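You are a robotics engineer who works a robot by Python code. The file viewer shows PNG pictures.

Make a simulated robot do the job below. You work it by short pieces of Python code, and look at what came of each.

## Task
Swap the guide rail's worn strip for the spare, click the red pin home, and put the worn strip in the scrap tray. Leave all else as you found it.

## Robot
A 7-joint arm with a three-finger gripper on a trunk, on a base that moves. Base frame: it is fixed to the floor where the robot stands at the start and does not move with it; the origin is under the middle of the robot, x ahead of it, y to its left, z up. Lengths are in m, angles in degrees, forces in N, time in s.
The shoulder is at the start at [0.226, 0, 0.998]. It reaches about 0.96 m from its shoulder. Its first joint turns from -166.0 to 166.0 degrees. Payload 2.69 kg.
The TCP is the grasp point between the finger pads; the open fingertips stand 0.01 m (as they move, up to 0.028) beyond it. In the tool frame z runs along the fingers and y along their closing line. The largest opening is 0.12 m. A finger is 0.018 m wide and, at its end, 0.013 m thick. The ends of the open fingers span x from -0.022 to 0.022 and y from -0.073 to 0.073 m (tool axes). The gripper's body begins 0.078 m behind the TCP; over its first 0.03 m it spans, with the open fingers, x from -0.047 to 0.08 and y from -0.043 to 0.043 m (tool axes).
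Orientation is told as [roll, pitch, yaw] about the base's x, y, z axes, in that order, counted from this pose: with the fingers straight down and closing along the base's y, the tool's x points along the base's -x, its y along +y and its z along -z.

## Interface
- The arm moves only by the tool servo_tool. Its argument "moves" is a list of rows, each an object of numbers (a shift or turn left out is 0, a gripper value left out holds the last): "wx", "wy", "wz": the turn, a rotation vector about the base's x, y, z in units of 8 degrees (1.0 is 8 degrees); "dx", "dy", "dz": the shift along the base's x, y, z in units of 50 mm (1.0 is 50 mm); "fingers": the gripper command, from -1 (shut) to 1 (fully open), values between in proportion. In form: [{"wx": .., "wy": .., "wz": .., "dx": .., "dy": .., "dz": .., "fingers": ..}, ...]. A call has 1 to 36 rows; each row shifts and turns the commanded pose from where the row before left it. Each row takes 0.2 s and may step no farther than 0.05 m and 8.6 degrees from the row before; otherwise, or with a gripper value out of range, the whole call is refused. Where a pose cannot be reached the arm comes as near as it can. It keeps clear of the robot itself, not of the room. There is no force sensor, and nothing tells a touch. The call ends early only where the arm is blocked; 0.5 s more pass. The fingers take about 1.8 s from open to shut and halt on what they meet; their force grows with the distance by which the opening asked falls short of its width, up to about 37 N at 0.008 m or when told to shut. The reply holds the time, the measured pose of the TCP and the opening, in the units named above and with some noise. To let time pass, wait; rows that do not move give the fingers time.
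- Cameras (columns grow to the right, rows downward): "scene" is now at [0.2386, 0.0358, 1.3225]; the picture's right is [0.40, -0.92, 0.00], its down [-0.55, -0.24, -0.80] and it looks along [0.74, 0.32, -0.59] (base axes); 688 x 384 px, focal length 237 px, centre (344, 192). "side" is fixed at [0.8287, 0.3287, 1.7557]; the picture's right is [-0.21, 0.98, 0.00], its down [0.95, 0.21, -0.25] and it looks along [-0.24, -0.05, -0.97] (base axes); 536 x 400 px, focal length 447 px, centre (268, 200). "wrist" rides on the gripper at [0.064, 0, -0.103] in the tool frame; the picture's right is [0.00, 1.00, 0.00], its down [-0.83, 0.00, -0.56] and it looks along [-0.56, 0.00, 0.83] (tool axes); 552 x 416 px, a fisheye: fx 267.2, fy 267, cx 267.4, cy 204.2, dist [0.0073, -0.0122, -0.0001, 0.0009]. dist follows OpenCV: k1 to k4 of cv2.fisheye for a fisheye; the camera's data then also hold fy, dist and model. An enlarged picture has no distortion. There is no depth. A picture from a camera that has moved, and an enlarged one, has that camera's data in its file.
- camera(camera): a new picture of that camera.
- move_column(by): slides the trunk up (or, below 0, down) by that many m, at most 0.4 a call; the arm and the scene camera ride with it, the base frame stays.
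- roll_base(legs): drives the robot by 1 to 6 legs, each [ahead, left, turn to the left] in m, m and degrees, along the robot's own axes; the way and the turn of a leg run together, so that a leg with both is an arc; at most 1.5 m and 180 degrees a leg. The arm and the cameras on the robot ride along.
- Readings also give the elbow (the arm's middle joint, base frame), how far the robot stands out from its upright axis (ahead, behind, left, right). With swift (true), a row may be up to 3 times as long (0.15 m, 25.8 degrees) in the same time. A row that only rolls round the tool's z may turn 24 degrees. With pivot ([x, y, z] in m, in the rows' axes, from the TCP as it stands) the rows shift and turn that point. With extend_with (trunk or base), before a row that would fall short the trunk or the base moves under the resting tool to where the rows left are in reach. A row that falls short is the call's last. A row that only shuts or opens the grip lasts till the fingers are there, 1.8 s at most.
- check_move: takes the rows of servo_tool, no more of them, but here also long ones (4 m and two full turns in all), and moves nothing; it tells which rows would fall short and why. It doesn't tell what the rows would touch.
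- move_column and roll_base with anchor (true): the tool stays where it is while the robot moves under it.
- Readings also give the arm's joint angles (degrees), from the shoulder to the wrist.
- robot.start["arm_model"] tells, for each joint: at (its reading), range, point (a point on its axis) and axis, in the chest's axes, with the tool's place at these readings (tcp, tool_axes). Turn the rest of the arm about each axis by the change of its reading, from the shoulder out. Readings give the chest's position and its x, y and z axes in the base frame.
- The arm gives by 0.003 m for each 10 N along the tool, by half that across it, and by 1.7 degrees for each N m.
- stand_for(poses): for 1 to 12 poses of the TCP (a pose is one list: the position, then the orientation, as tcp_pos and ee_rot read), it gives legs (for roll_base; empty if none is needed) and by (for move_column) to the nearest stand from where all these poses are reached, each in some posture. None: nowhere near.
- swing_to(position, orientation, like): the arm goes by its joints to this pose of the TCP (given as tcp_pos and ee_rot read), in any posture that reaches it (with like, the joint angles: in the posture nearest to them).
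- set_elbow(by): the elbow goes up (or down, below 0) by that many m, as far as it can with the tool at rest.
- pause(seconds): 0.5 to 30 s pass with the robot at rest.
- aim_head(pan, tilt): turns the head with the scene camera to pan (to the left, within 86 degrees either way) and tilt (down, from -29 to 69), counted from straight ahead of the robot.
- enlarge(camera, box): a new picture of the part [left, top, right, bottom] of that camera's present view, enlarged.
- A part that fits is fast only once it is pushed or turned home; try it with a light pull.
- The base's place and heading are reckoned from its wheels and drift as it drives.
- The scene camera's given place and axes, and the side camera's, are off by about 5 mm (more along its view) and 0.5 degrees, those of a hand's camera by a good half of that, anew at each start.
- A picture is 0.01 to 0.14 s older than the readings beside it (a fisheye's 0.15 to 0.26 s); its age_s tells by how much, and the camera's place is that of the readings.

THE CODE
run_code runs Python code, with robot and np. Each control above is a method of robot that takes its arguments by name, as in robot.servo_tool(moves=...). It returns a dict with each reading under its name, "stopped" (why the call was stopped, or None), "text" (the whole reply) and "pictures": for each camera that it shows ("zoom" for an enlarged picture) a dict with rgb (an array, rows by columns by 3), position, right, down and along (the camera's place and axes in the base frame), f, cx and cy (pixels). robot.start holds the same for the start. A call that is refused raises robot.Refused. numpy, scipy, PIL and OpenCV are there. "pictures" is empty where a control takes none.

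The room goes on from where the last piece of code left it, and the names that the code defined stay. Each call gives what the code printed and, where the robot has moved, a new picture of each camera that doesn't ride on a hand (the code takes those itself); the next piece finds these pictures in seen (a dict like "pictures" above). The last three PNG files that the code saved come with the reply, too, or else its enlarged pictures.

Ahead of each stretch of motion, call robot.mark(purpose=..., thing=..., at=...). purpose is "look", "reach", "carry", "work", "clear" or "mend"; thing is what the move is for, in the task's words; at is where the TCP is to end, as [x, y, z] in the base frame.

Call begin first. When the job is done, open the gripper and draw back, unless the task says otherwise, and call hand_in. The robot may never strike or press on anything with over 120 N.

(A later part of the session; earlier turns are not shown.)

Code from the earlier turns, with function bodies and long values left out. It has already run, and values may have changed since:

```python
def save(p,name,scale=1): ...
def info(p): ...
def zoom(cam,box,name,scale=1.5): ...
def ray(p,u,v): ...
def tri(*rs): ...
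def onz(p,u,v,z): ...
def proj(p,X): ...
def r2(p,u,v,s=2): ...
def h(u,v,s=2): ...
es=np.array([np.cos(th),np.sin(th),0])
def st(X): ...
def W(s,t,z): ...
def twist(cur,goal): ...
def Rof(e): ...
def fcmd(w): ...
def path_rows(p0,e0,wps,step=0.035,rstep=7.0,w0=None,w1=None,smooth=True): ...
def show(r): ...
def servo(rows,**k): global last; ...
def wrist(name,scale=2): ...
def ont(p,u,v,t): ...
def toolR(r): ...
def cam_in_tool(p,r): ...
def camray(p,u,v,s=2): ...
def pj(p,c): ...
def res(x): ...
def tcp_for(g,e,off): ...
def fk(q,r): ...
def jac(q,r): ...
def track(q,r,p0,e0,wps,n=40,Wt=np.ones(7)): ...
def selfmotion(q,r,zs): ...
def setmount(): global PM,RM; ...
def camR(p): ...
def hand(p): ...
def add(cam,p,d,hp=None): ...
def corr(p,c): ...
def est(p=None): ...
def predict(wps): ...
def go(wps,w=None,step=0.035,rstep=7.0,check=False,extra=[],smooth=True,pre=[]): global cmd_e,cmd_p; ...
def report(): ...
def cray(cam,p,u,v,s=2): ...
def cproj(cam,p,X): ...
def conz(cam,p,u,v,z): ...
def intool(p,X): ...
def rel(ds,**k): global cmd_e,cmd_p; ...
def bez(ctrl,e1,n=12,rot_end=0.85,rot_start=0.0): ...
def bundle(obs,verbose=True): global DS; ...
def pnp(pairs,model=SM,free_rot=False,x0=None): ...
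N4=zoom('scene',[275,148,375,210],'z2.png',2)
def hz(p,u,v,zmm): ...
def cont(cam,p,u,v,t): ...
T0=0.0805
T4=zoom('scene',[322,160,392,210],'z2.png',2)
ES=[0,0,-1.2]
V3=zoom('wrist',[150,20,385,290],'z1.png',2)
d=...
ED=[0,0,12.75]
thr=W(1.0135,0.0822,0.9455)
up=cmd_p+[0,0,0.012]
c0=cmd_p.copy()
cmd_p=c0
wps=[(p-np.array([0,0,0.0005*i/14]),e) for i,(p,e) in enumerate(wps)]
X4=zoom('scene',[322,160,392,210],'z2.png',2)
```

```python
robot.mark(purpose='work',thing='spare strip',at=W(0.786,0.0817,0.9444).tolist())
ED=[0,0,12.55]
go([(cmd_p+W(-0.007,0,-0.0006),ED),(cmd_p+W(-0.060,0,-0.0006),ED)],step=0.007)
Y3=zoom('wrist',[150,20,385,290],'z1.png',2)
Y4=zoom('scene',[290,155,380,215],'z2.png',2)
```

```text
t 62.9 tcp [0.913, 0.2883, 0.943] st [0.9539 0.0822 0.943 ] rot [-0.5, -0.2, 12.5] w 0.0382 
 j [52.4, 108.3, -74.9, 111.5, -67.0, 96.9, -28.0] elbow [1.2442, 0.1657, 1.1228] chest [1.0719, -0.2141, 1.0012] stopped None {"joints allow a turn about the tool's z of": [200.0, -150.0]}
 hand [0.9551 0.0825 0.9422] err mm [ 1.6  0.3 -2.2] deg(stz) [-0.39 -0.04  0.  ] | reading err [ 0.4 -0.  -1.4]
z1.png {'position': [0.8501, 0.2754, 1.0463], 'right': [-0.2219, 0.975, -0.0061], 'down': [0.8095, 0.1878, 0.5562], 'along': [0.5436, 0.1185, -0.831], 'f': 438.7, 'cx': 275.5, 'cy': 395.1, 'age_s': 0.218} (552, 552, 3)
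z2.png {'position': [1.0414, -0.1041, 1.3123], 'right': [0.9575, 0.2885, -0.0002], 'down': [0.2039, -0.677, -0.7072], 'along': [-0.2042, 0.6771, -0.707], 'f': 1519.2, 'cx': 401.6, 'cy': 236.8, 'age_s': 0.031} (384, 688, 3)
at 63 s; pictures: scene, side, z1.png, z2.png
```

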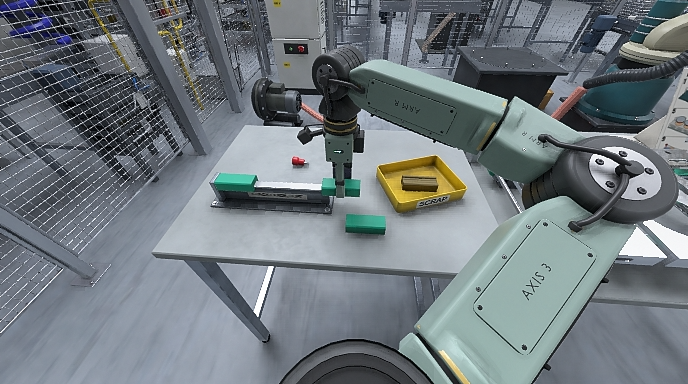

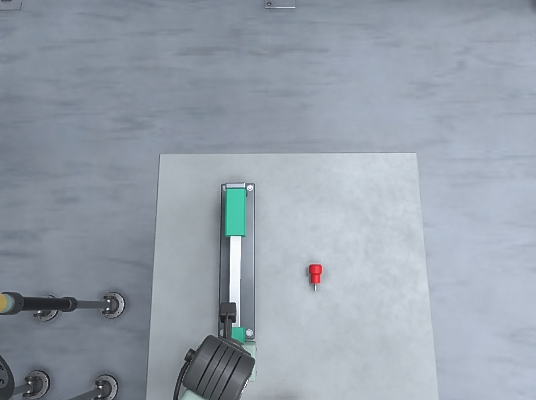

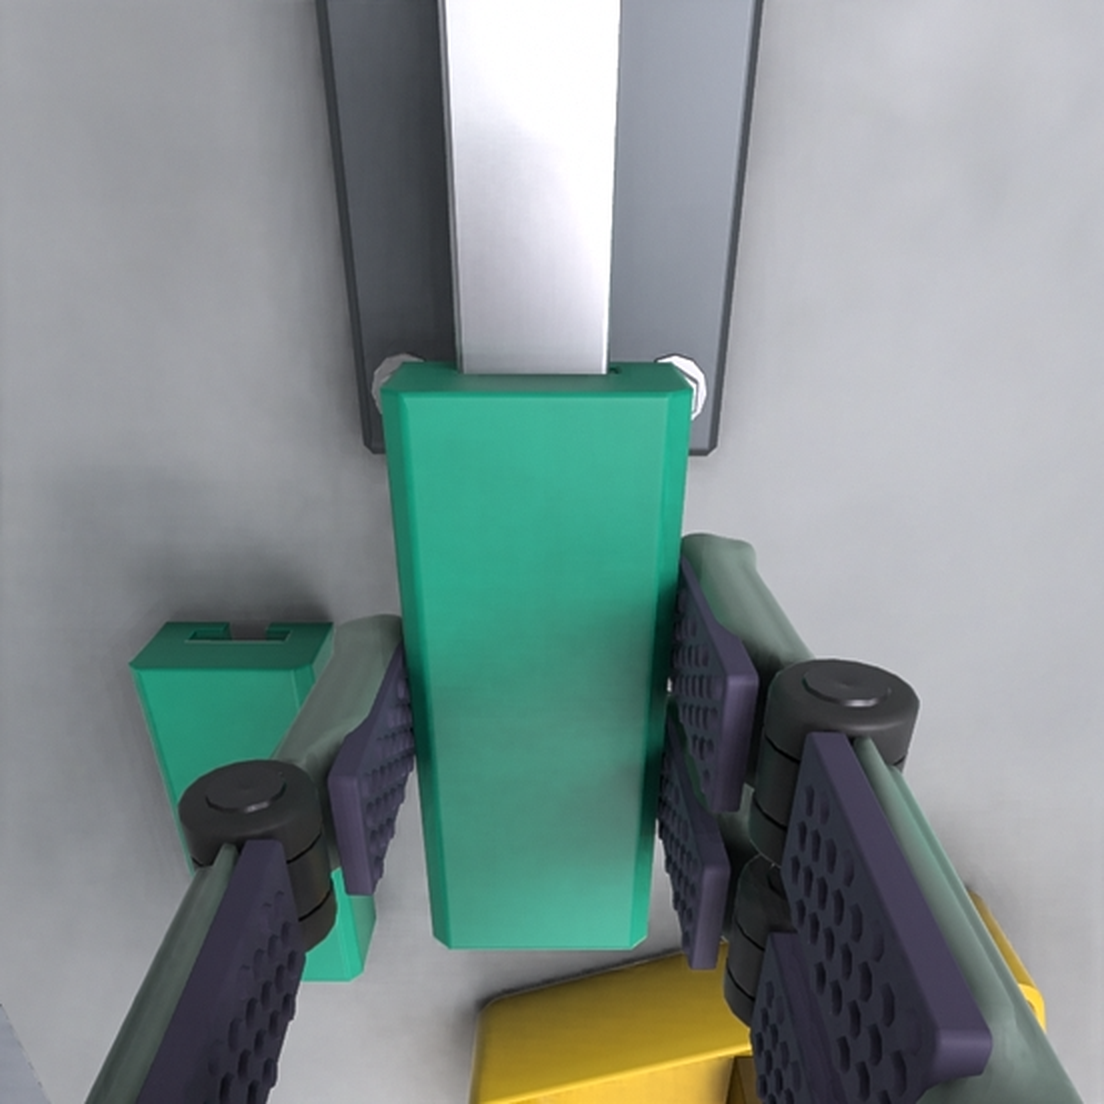

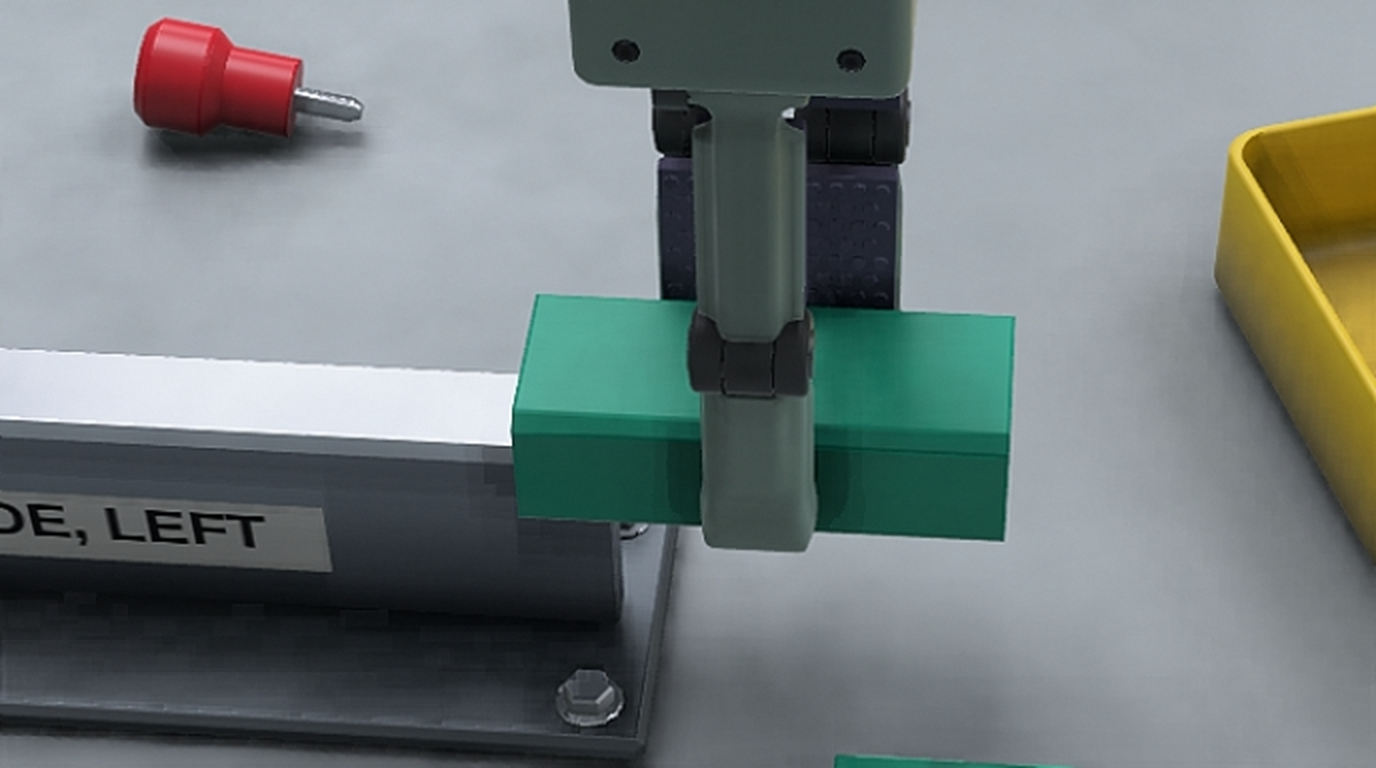

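```python
print(st(cmd_p))
rel([(-6,-0.4,0)]+[(-15,-0.05,0)]*10+[(-7,0,0),(-3,0,0),(-1.7,0,0),(0,0,0)])
Z3=zoom('wrist',[150,20,385,290],'z1.png',2)
Z4=zoom('scene',[200,155,300,215],'z2.png',2)
print(st(cmd_p))
```

```text
[0.9535 0.0822 0.9444]
t 65.9 tcp [0.7503, 0.2518, 0.9426] st [0.7872 0.0821 0.9426] rot [0.0, -0.1, 12.5] w 0.0382 
 j [27.3, 112.2, -81.1, 102.1, -66.4, 93.6, -13.6] elbow [1.1055, 0.2116, 1.1419] chest [1.0722, -0.2139, 1.0011] stopped None {"joints allow a turn about the tool's z of": [190.0, -160.0]}
 hand [0.7875 0.0824 0.9435] err mm [ 1.7  1.1 -0.9] deg(stz) [-0.04 -0.08 -0.07] | reading err [ 1.4  0.8 -1.8]
z1.png {'position': [0.6867, 0.2382, 1.0475], 'right': [-0.2208, 0.9754, 0.0], 'down': [0.8102, 0.1834, 0.5568], 'along': [0.5431, 0.123, -0.8306], 'f': 438.7, 'cx': 275.5, 'cy': 395.1, 'age_s': 0.228} (552, 552, 3)
z2.png {'position': [1.0418, -0.1038, 1.3122], 'right': [0.9576, 0.2882, -0.0005], 'down': [0.2035, -0.6772, -0.7071], 'along': [-0.2041, 0.677, -0.7071], 'f': 1519.2, 'cx': 945.6, 'cy': 236.8, 'age_s': 0.042} (384, 688, 3)
[0.7858 0.0813 0.9444]
at 66 s; pictures: scene, side, z1.png, z2.png
```

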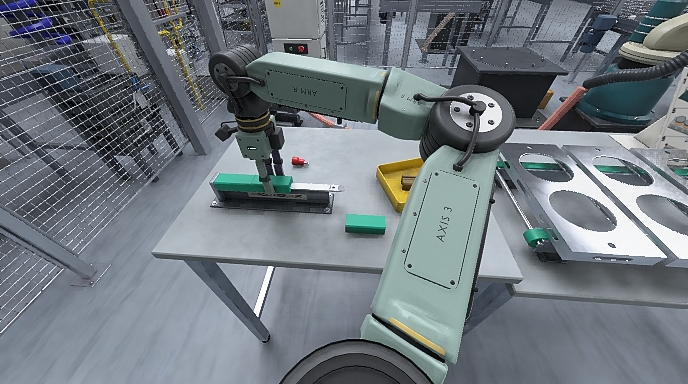

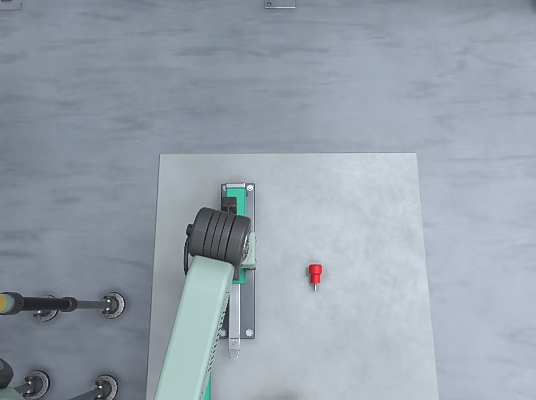

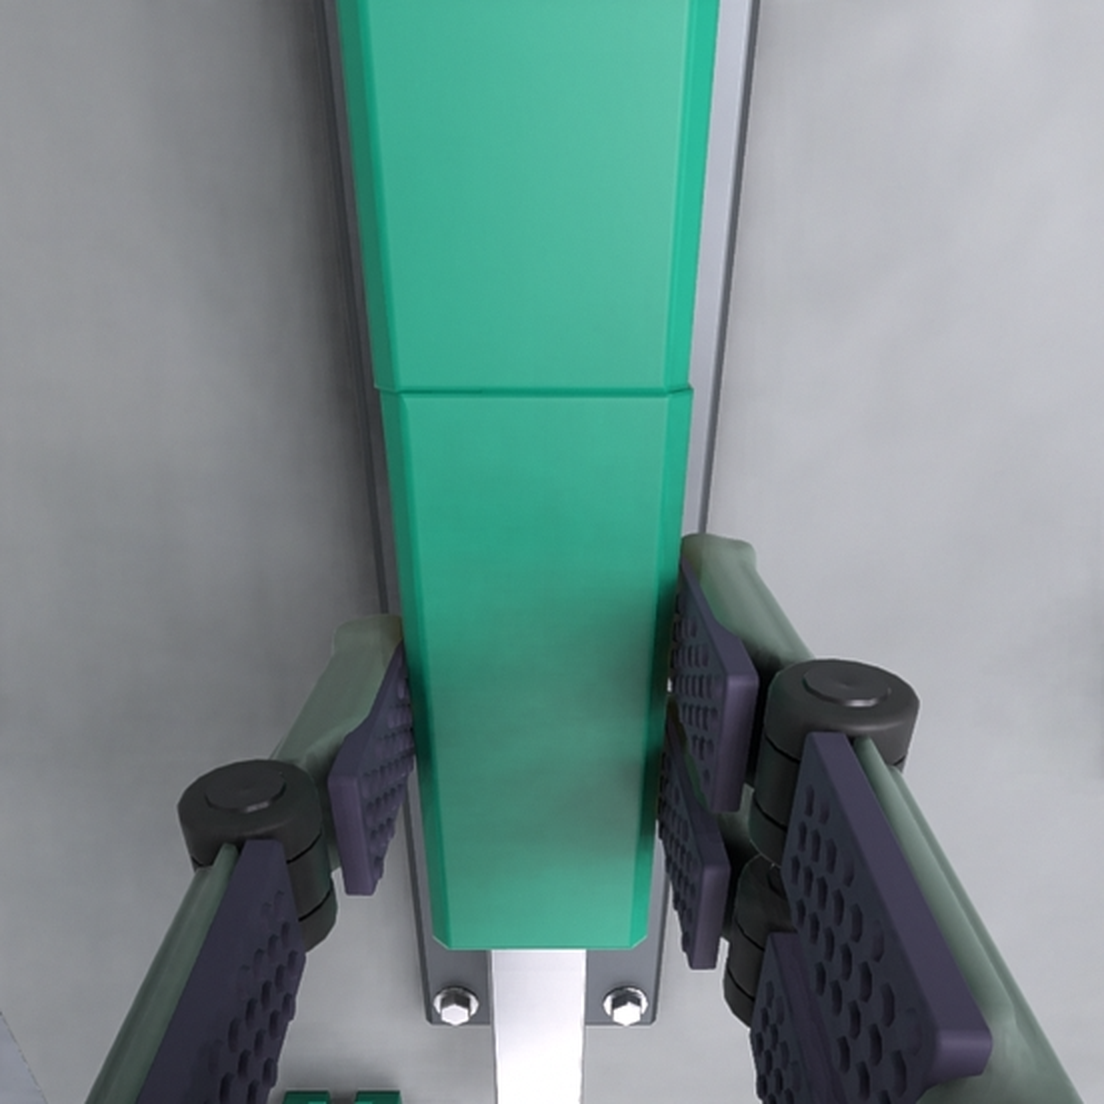

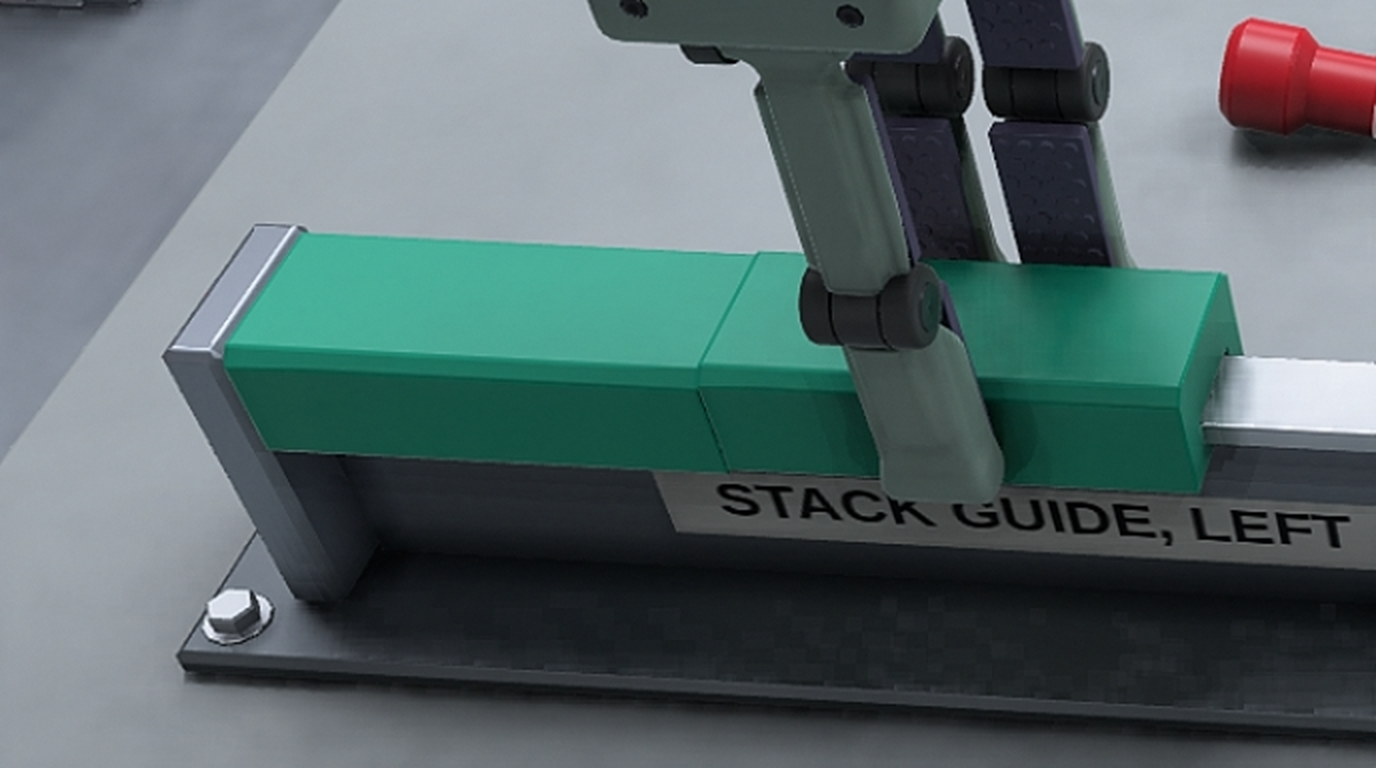

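```python
robot.mark(purpose='clear',thing='spare strip',at=(cmd_p+[0,0,0.025]).tolist())
rel([(0,0,0,0.06)])
ED=[0,0,12.6];tp2=W(1.0155,0.0155,0.8940)
up=cmd_p+[0,0,0.022]
c0=cmd_p.copy();cmd_p=up;wps2=bez([up+[0,0,0.055]+es*0.02,tp2+[0,0,0.13],tp2+[0,0,0.03]],ED);cmd_p=c0
wps=[(up,ED)]+wps2+[(tp2,ED)]
print(np.array([st(p) for p,_ in wps]));predict(wps)
robot.mark(purpose='reach',thing='end strip (good)',at=tp2.tolist())
go(wps,w=0.06,step=0.03,extra=[{'dz':0.0},{'dz':0.0}])
A3=zoom('wrist',[150,20,385,290],'z1.png',2)
```

```text
t 66.7 tcp [0.7476, 0.2512, 0.9433] st [0.7844 0.0821 0.9433] rot [0.0, -0.1, 12.5] w 0.0605 
 j [27.1, 112.3, -81.1, 102.0, -66.4, 93.6, -13.5] elbow [1.1087, 0.2113, 1.1413] chest [1.0716, -0.2138, 1.0011] stopped None {"joints allow a turn about the tool's z of": [190.0, -160.0]}
 hand [0.7849 0.0824 0.943 ] err mm [-0.9  1.1 -1.4] deg(stz) [-0.06 -0.15 -0.05] | reading err [-1.4  0.8 -1.1]
[[0.7858 0.0813 0.9664]
 [0.7945 0.08   0.979 ]
 [0.8098 0.0764 0.9893]
 [0.8301 0.071  0.997 ]
 [0.8542 0.0642 1.0021]
 [0.8807 0.0565 1.0042]
 [0.9082 0.0484 1.0033]
 [0.9352 0.0403 0.9992]
 [0.9604 0.0326 0.9917]
 [0.9824 0.0258 0.9805]
 [0.9999 0.0204 0.9657]
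 [1.0114 0.0168 0.9469]
 [1.0155 0.0155 0.924 ]
 [1.0155 0.0155 0.894 ]]
pred end q [ 67. 100. -73. 128. -72.  97. -28.] elbow [ 1.3153 -0.1789  1.0729] min elbow z 1.073 q max [ 67. 115. -65. 128. -60. 102. -14.] q min [ 27. 100. -81. 100. -72.  94. -28.]
t 70.0 tcp [0.9861, 0.236, 0.8923] st [1.0138 0.0152 0.8923] rot [0.0, -0.1, 12.5] w 0.0605 
 j [67.0, 100.4, -72.8, 127.9, -71.1, 96.9, -27.3] elbow [1.3213, 0.1103, 1.0764] chest [1.0711, -0.2139, 0.9986] stopped None {"joints allow a turn about the tool's z of": [120.0, -150.0]}
 hand [1.014  0.0149 0.8935] err mm [-1.5 -0.6 -0.5] deg(stz) [-0.01 -0.06 -0.17] | reading err [-1.7 -0.3 -1.7]
z1.png {'position': [0.9225, 0.2218, 0.9976], 'right': [-0.2199, 0.9755, 0.0005], 'down': [0.8106, 0.1825, 0.5565], 'along': [0.5429, 0.1228, -0.8308], 'f': 438.7, 'cx': 275.5, 'cy': 395.1, 'age_s': 0.22} (552, 552, 3)
at 70 s; pictures: scene, side, z1.png
```

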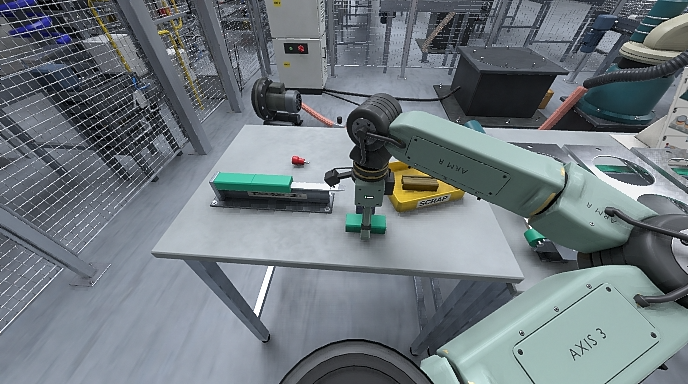

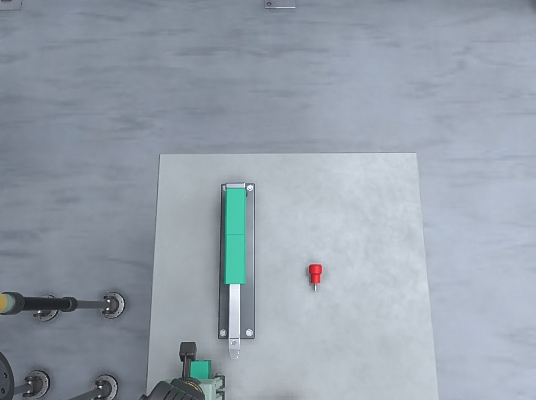

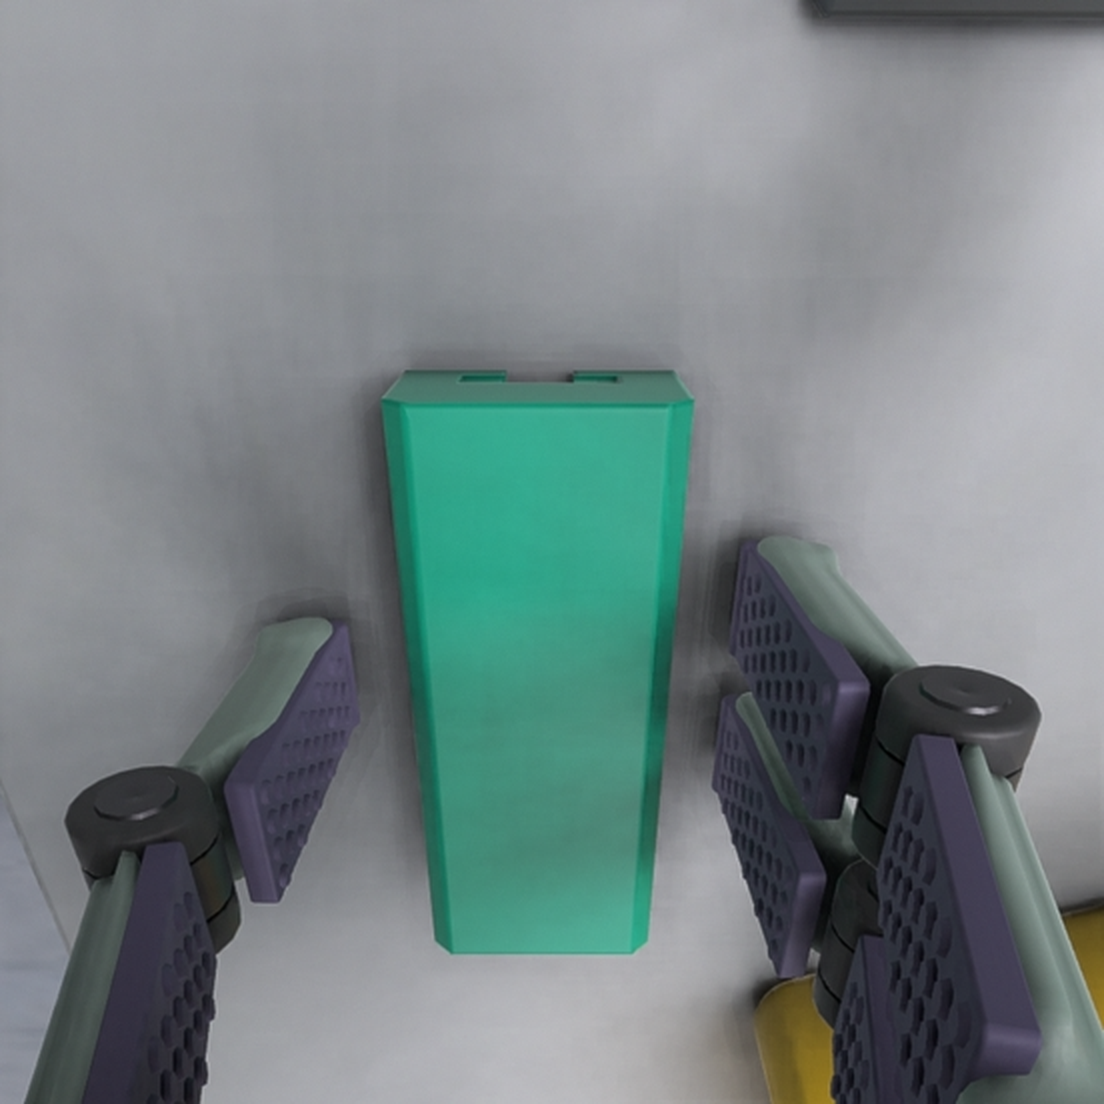

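```python
d={'nt-':(408,407),'nt+':(668,407),'ft-':(452,953),'ft+':(633,953),'nc-':(382,400),'nc+':(695,400),'fc-':(435,941),'fc+':(649,941)}
pa=pnp([(A3,d)])
rel([(0,0.2,0,0.042),(0,0,0,0.0),(0,0,0,0.0)])
thr=W(1.0125,0.0818,0.9445-(pa[2]+4.75)/1000)
robot.mark(purpose='carry',thing='end strip (good)',at=thr.tolist())
wps=bez([W(1.017,0.0157,0.945),W(1.022,0.07,0.947),thr],ED,n=10)
go(wps,step=0.018,extra=[{'dz':0.0},{'dz':0.0}])
B3=zoom('wrist',[150,20,385,290],'z1.png',2)
B4=zoom('scene',[322,160,392,210],'z2.png',2)
B5=zoom('wrist',[215,25,320,115],'z3.png',2)
```

```text
pose [-0.21  0.16 -4.97  0.55] rms px 1.63
t 71.6 tcp [0.9866, 0.2361, 0.8923] st [1.0143 0.0152 0.8923] rot [0.0, -0.1, 12.5] w 0.0379 
 j [67.0, 100.4, -72.8, 127.9, -71.2, 96.9, -27.3] elbow [1.3214, 0.1128, 1.0741] chest [1.0712, -0.2138, 0.9986] stopped None {"joints allow a turn about the tool's z of": [120.0, -150.0]}
 hand [1.0151 0.0155 0.8935] err mm [-0.4 -0.2 -0.5] deg(stz) [ 0.06 -0.13 -0.08] | reading err [-1.2 -0.5 -1.7]
t 73.7 tcp [0.9705, 0.3019, 0.9451] st [1.013  0.0829 0.9451] rot [0.0, -0.1, 12.5] w 0.0379 
 j [59.4, 104.4, -71.6, 111.7, -69.5, 101.1, -34.2] elbow [1.2831, 0.1451, 1.0981] chest [1.0712, -0.2139, 0.9986] stopped None {"joints allow a turn about the tool's z of": [210.0, -140.0]}
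 hand [1.0132 0.084  0.9463] err mm [0.7 2.2 1.6] deg(stz) [-0.11  0.02 -0.07] | reading err [0.5 1.1 0.4]
z1.png {'position': [0.9067, 0.2891, 1.0505], 'right': [-0.2216, 0.9752, -0.0011], 'down': [0.8109, 0.1848, 0.5554], 'along': [0.5418, 0.1221, -0.8316], 'f': 438.7, 'cx': 275.5, 'cy': 395.1, 'age_s': 0.213} (552, 552, 3)
z2.png {'position': [1.0411, -0.1038, 1.31], 'right': [0.9575, 0.2886, 0.0], 'down': [0.2041, -0.6772, -0.7069], 'along': [-0.204, 0.6769, -0.7073], 'f': 1823.1, 'cx': 244.2, 'cy': 245.8, 'age_s': 0.026} (384, 688, 3)
z3.png {'position': [0.9067, 0.2891, 1.0505], 'right': [-0.2216, 0.9752, -0.0011], 'down': [0.8109, 0.1848, 0.5554], 'along': [0.5418, 0.1221, -0.8316], 'f': 1168.8, 'cx': 275.5, 'cy': 950.0, 'age_s': 0.213} (552, 552, 3)
at 74 s; pictures: scene, side, z1.png, z2.png, z3.png
```

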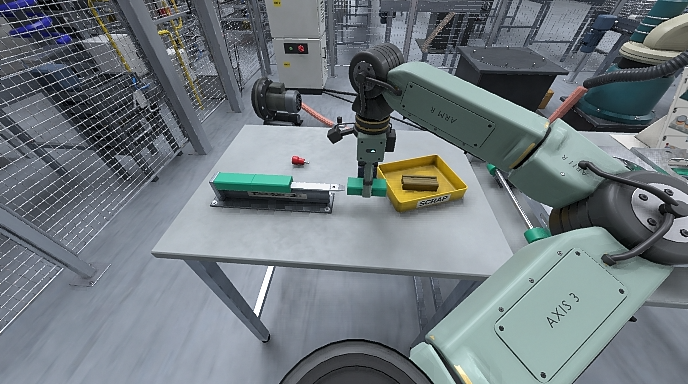

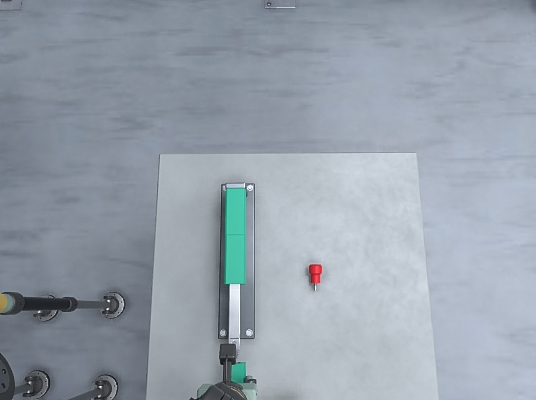

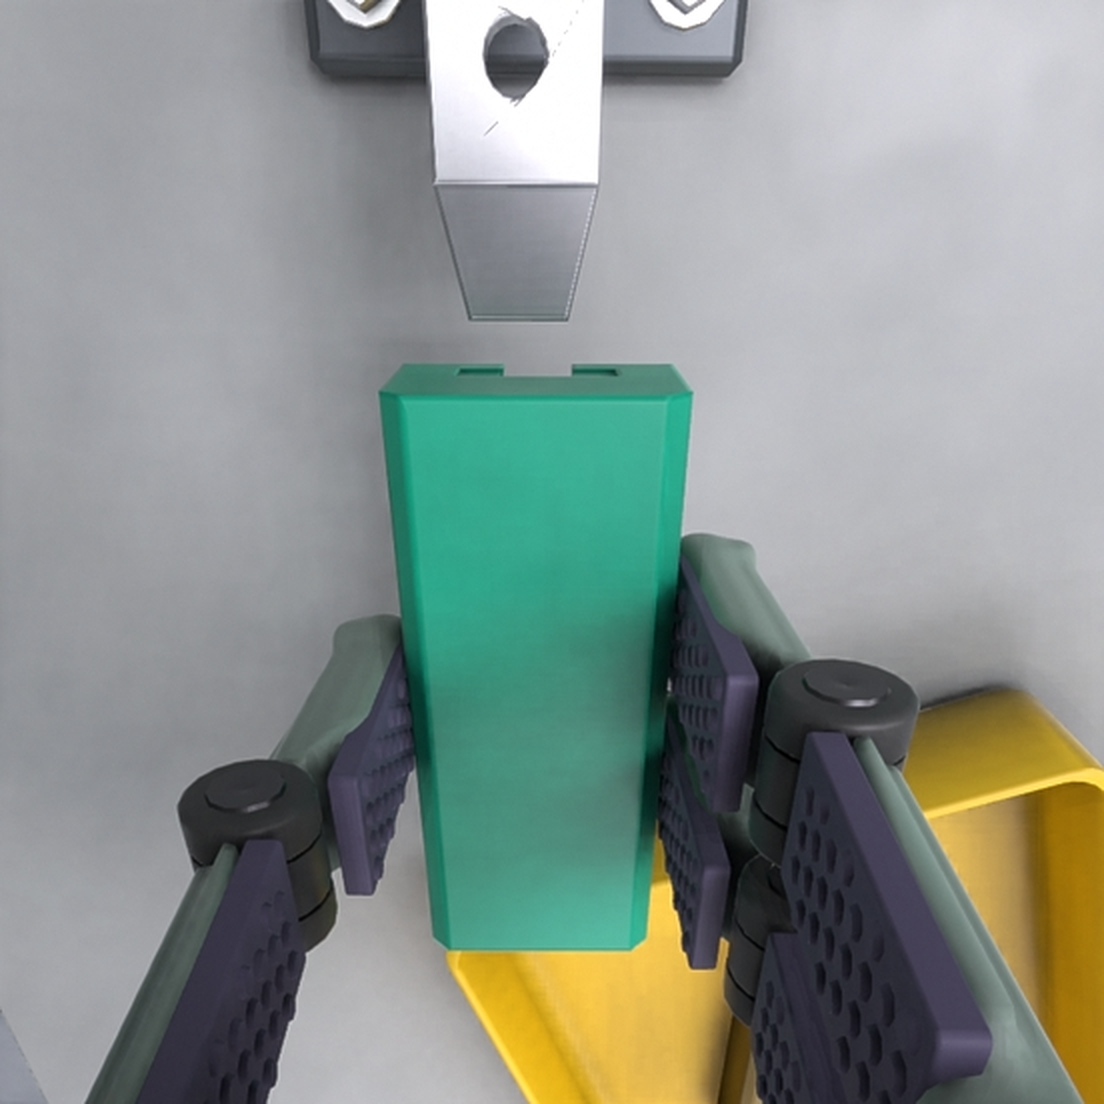

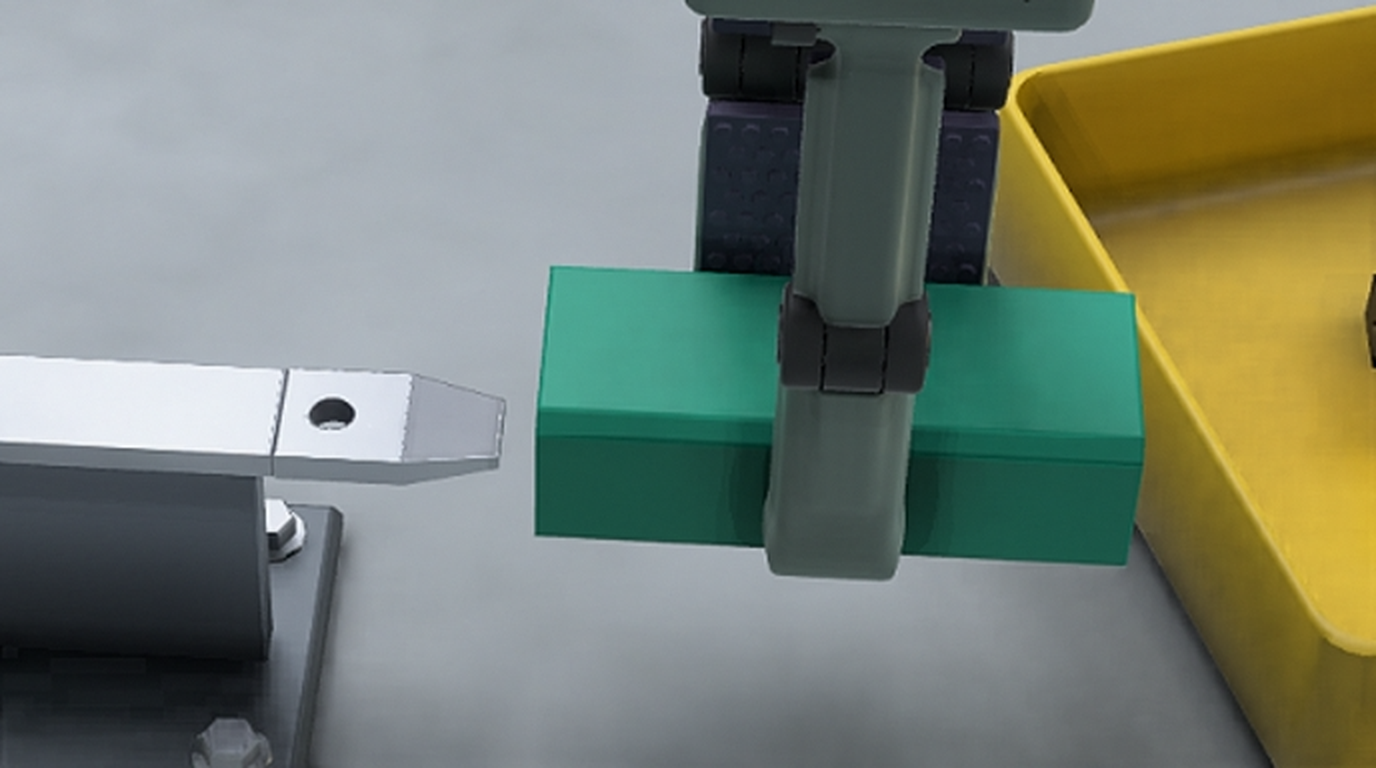

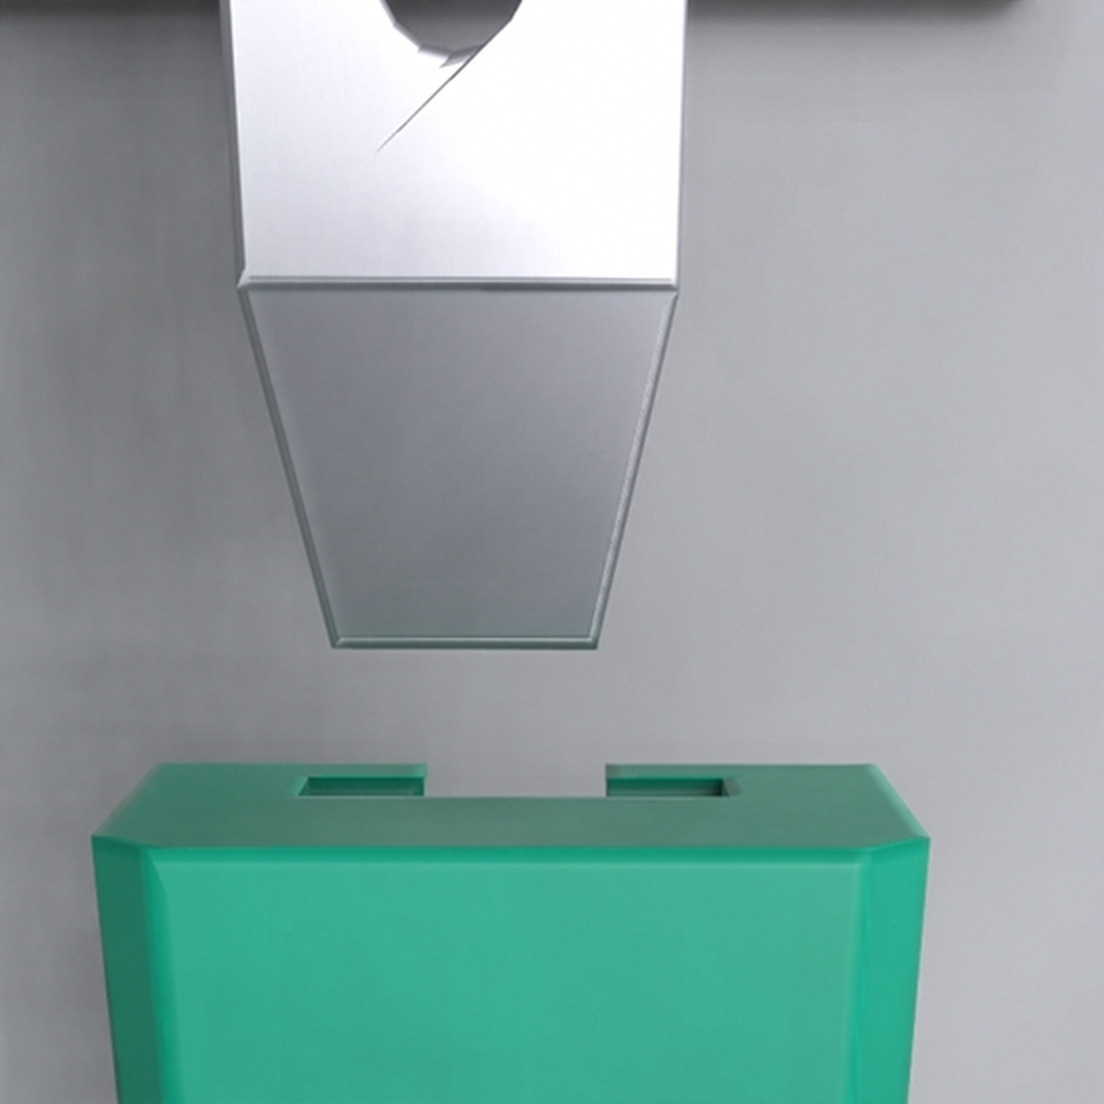

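```python
print('strip',cont('c',B4,535,535,T0-0.019+0.0025),cont('c',B4,1127,565,T0-0.019+0.0025),'rail',cont('c',B4,402,461,T0-0.01))
rel([(-2,-0.8,-0.8),(-2,-0.7,-0.7),(0,0,0),(0,0,0)])
B4=zoom('scene',[322,160,392,210],'z2.png',2)
B5=zoom('wrist',[215,25,320,115],'z3.png',2)
```

```text
strip [969.07  64.   912.3 ] [1060.3    64.    912.57] rail [947.9  70.5 920.5]
t 74.6 tcp [0.9666, 0.2999, 0.9425] st [1.0087 0.0818 0.9425] rot [0.0, -0.1, 12.6] w 0.0379 
 j [59.0, 104.4, -71.8, 112.2, -69.4, 100.8, -33.4] elbow [1.2827, 0.1439, 1.0995] chest [1.0712, -0.2138, 0.9985] stopped None {"joints allow a turn about the tool's z of": [210.0, -140.0]}
 hand [1.0089 0.0813 0.943 ] err mm [ 0.4  1.  -0.2] deg(stz) [ 0.02 -0.18 -0.09] | reading err [ 0.2  1.5 -0.7]
z2.png {'position': [1.0411, -0.1037, 1.31], 'right': [0.9575, 0.2886, 0.0], 'down': [0.2041, -0.6773, -0.7069], 'along': [-0.204, 0.6768, -0.7074], 'f': 1823.1, 'cx': 244.2, 'cy': 245.8, 'age_s': 0.024} (384, 688, 3)
z3.png {'position': [0.9028, 0.2852, 1.0469], 'right': [-0.2212, 0.9752, 0.0011], 'down': [0.8092, 0.1829, 0.5583], 'along': [0.5443, 0.1244, -0.8296], 'f': 1168.8, 'cx': 275.5, 'cy': 950.0, 'age_s': 0.244} (552, 552, 3)
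at 75 s; pictures: scene, side, z2.png, z3.png
```

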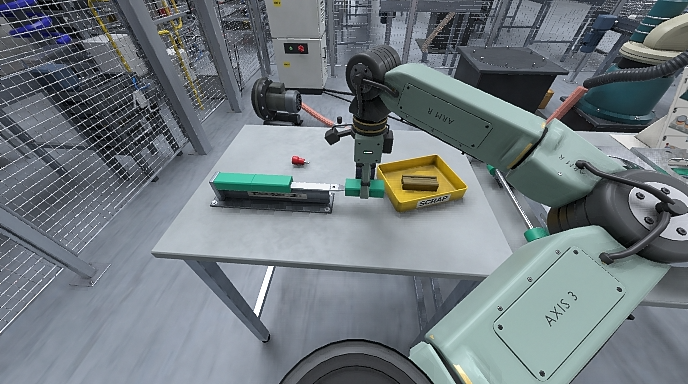

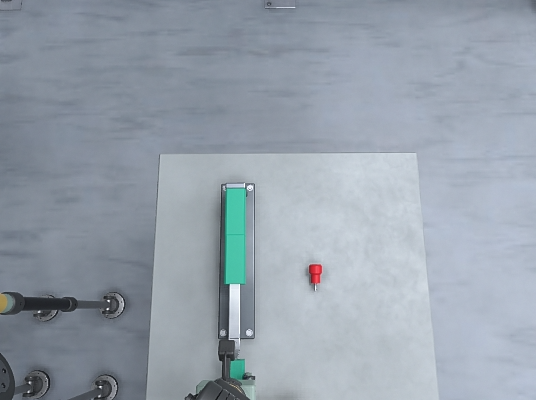

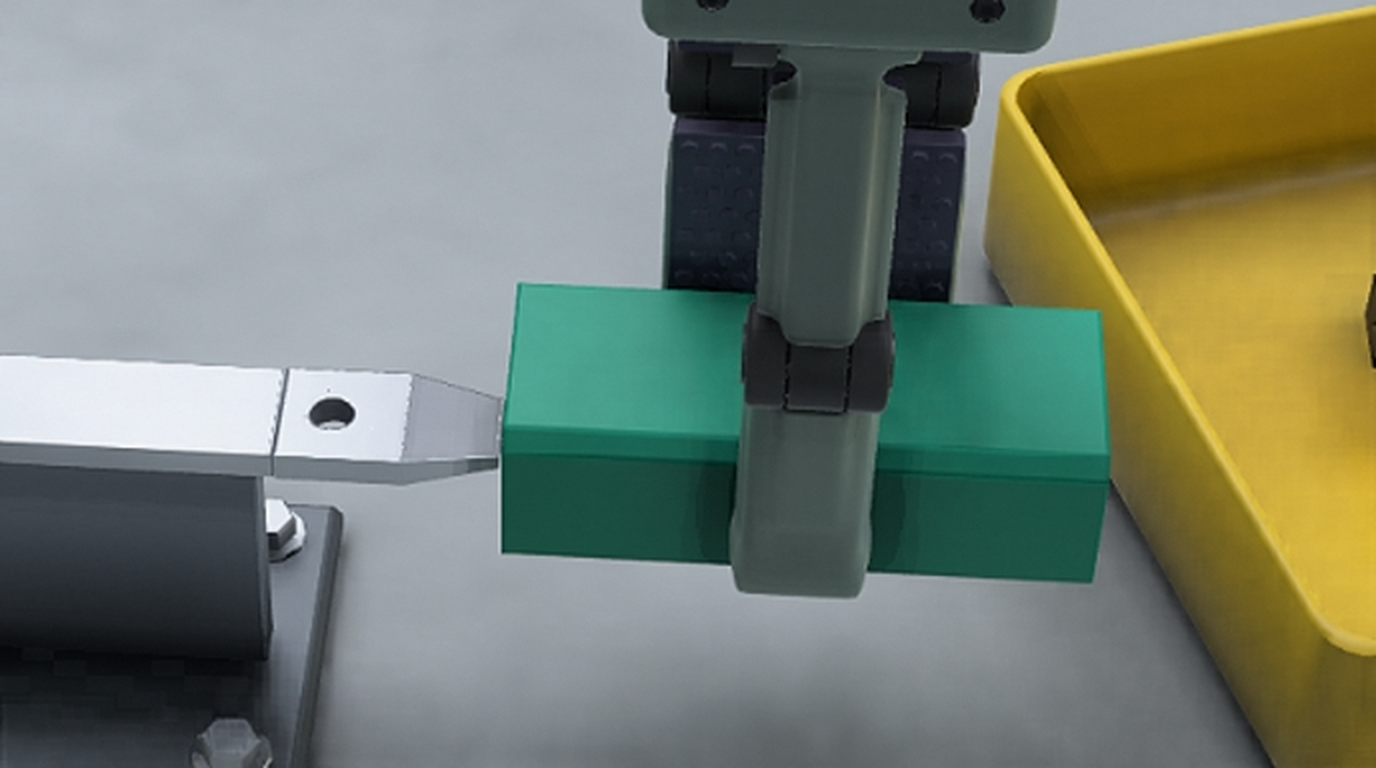

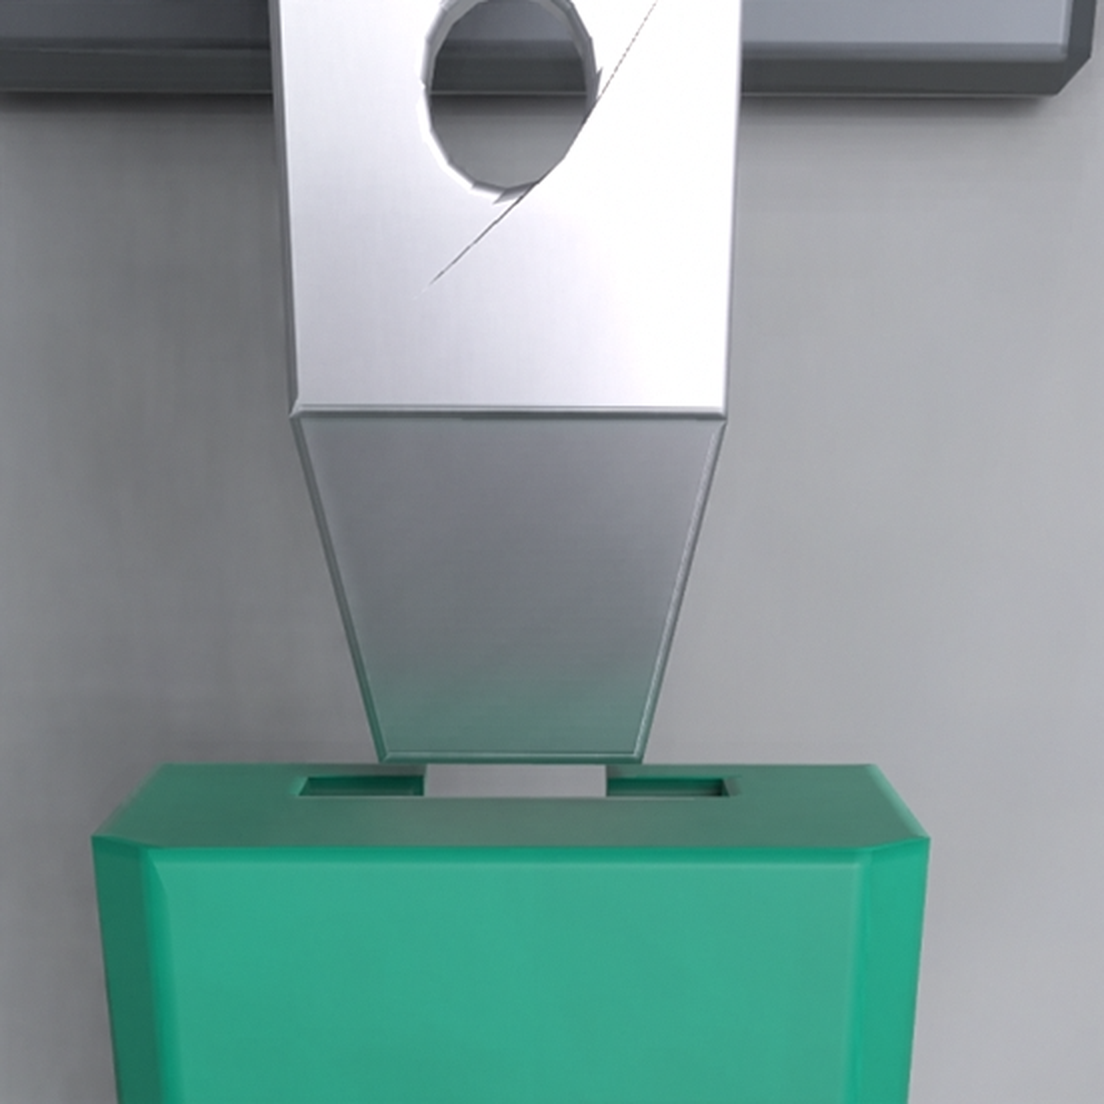

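```python
a=cont('c',B4,501,552,T0-0.019+0.00025);print('strip',a,'rail',cont('c',B4,402,461,T0-0.01),st(cmd_p))
assert abs(a[2]-910.6)<0.9
robot.mark(purpose='work',thing='end strip (good)',at=W(0.8768,0.0808,0.9435).tolist())
rel([(-3,0,0),(-5,0,0)]+[(-7,0.03,0.03)]*6+[(-12,0.05,0.05)]*6+[(-5,0,0),(-3,0,0),(-1.7,0,0),(0,0,0)])
print(st(cmd_p))
C3_=zoom('wrist',[150,20,385,290],'z1.png',2)
C4_=zoom('scene',[275,148,375,210],'z2.png',2)
```

```text
strip [963.97  61.75 910.45] rail [947.92  70.5  920.52] [1.0085 0.0803 0.9432]
t 78.3 tcp [0.8378, 0.2699, 0.9431] st [0.8765 0.0806 0.9431] rot [0.0, -0.1, 12.5] w 0.0379 
 j [40.9, 108.5, -75.7, 108.9, -67.7, 97.0, -19.2] elbow [1.1861, 0.1975, 1.1232] chest [1.0714, -0.2138, 0.9986] stopped None {"joints allow a turn about the tool's z of": [190.0, -150.0]}
 hand [0.8762 0.0812 0.9422] err mm [-0.6  0.4 -1.5] deg(stz) [ 0.01 -0.09 -0.04] | reading err [-0.3 -0.1 -0.6]
[0.8768 0.0808 0.9437]
z1.png {'position': [0.7735, 0.2562, 1.0462], 'right': [-0.2222, 0.975, 0.0008], 'down': [0.8099, 0.184, 0.557], 'along': [0.5429, 0.1244, -0.8305], 'f': 438.7, 'cx': 275.5, 'cy': 395.1, 'age_s': 0.237} (552, 552, 3)
z2.png {'position': [1.0414, -0.1037, 1.31], 'right': [0.9575, 0.2884, -0.0002], 'down': [0.2038, -0.6773, -0.7069], 'along': [-0.204, 0.6768, -0.7073], 'f': 1470.2, 'cx': 461.7, 'cy': 272.5, 'age_s': 0.017} (384, 688, 3)
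at 78 s; pictures: scene, side, z1.png, z2.png
```

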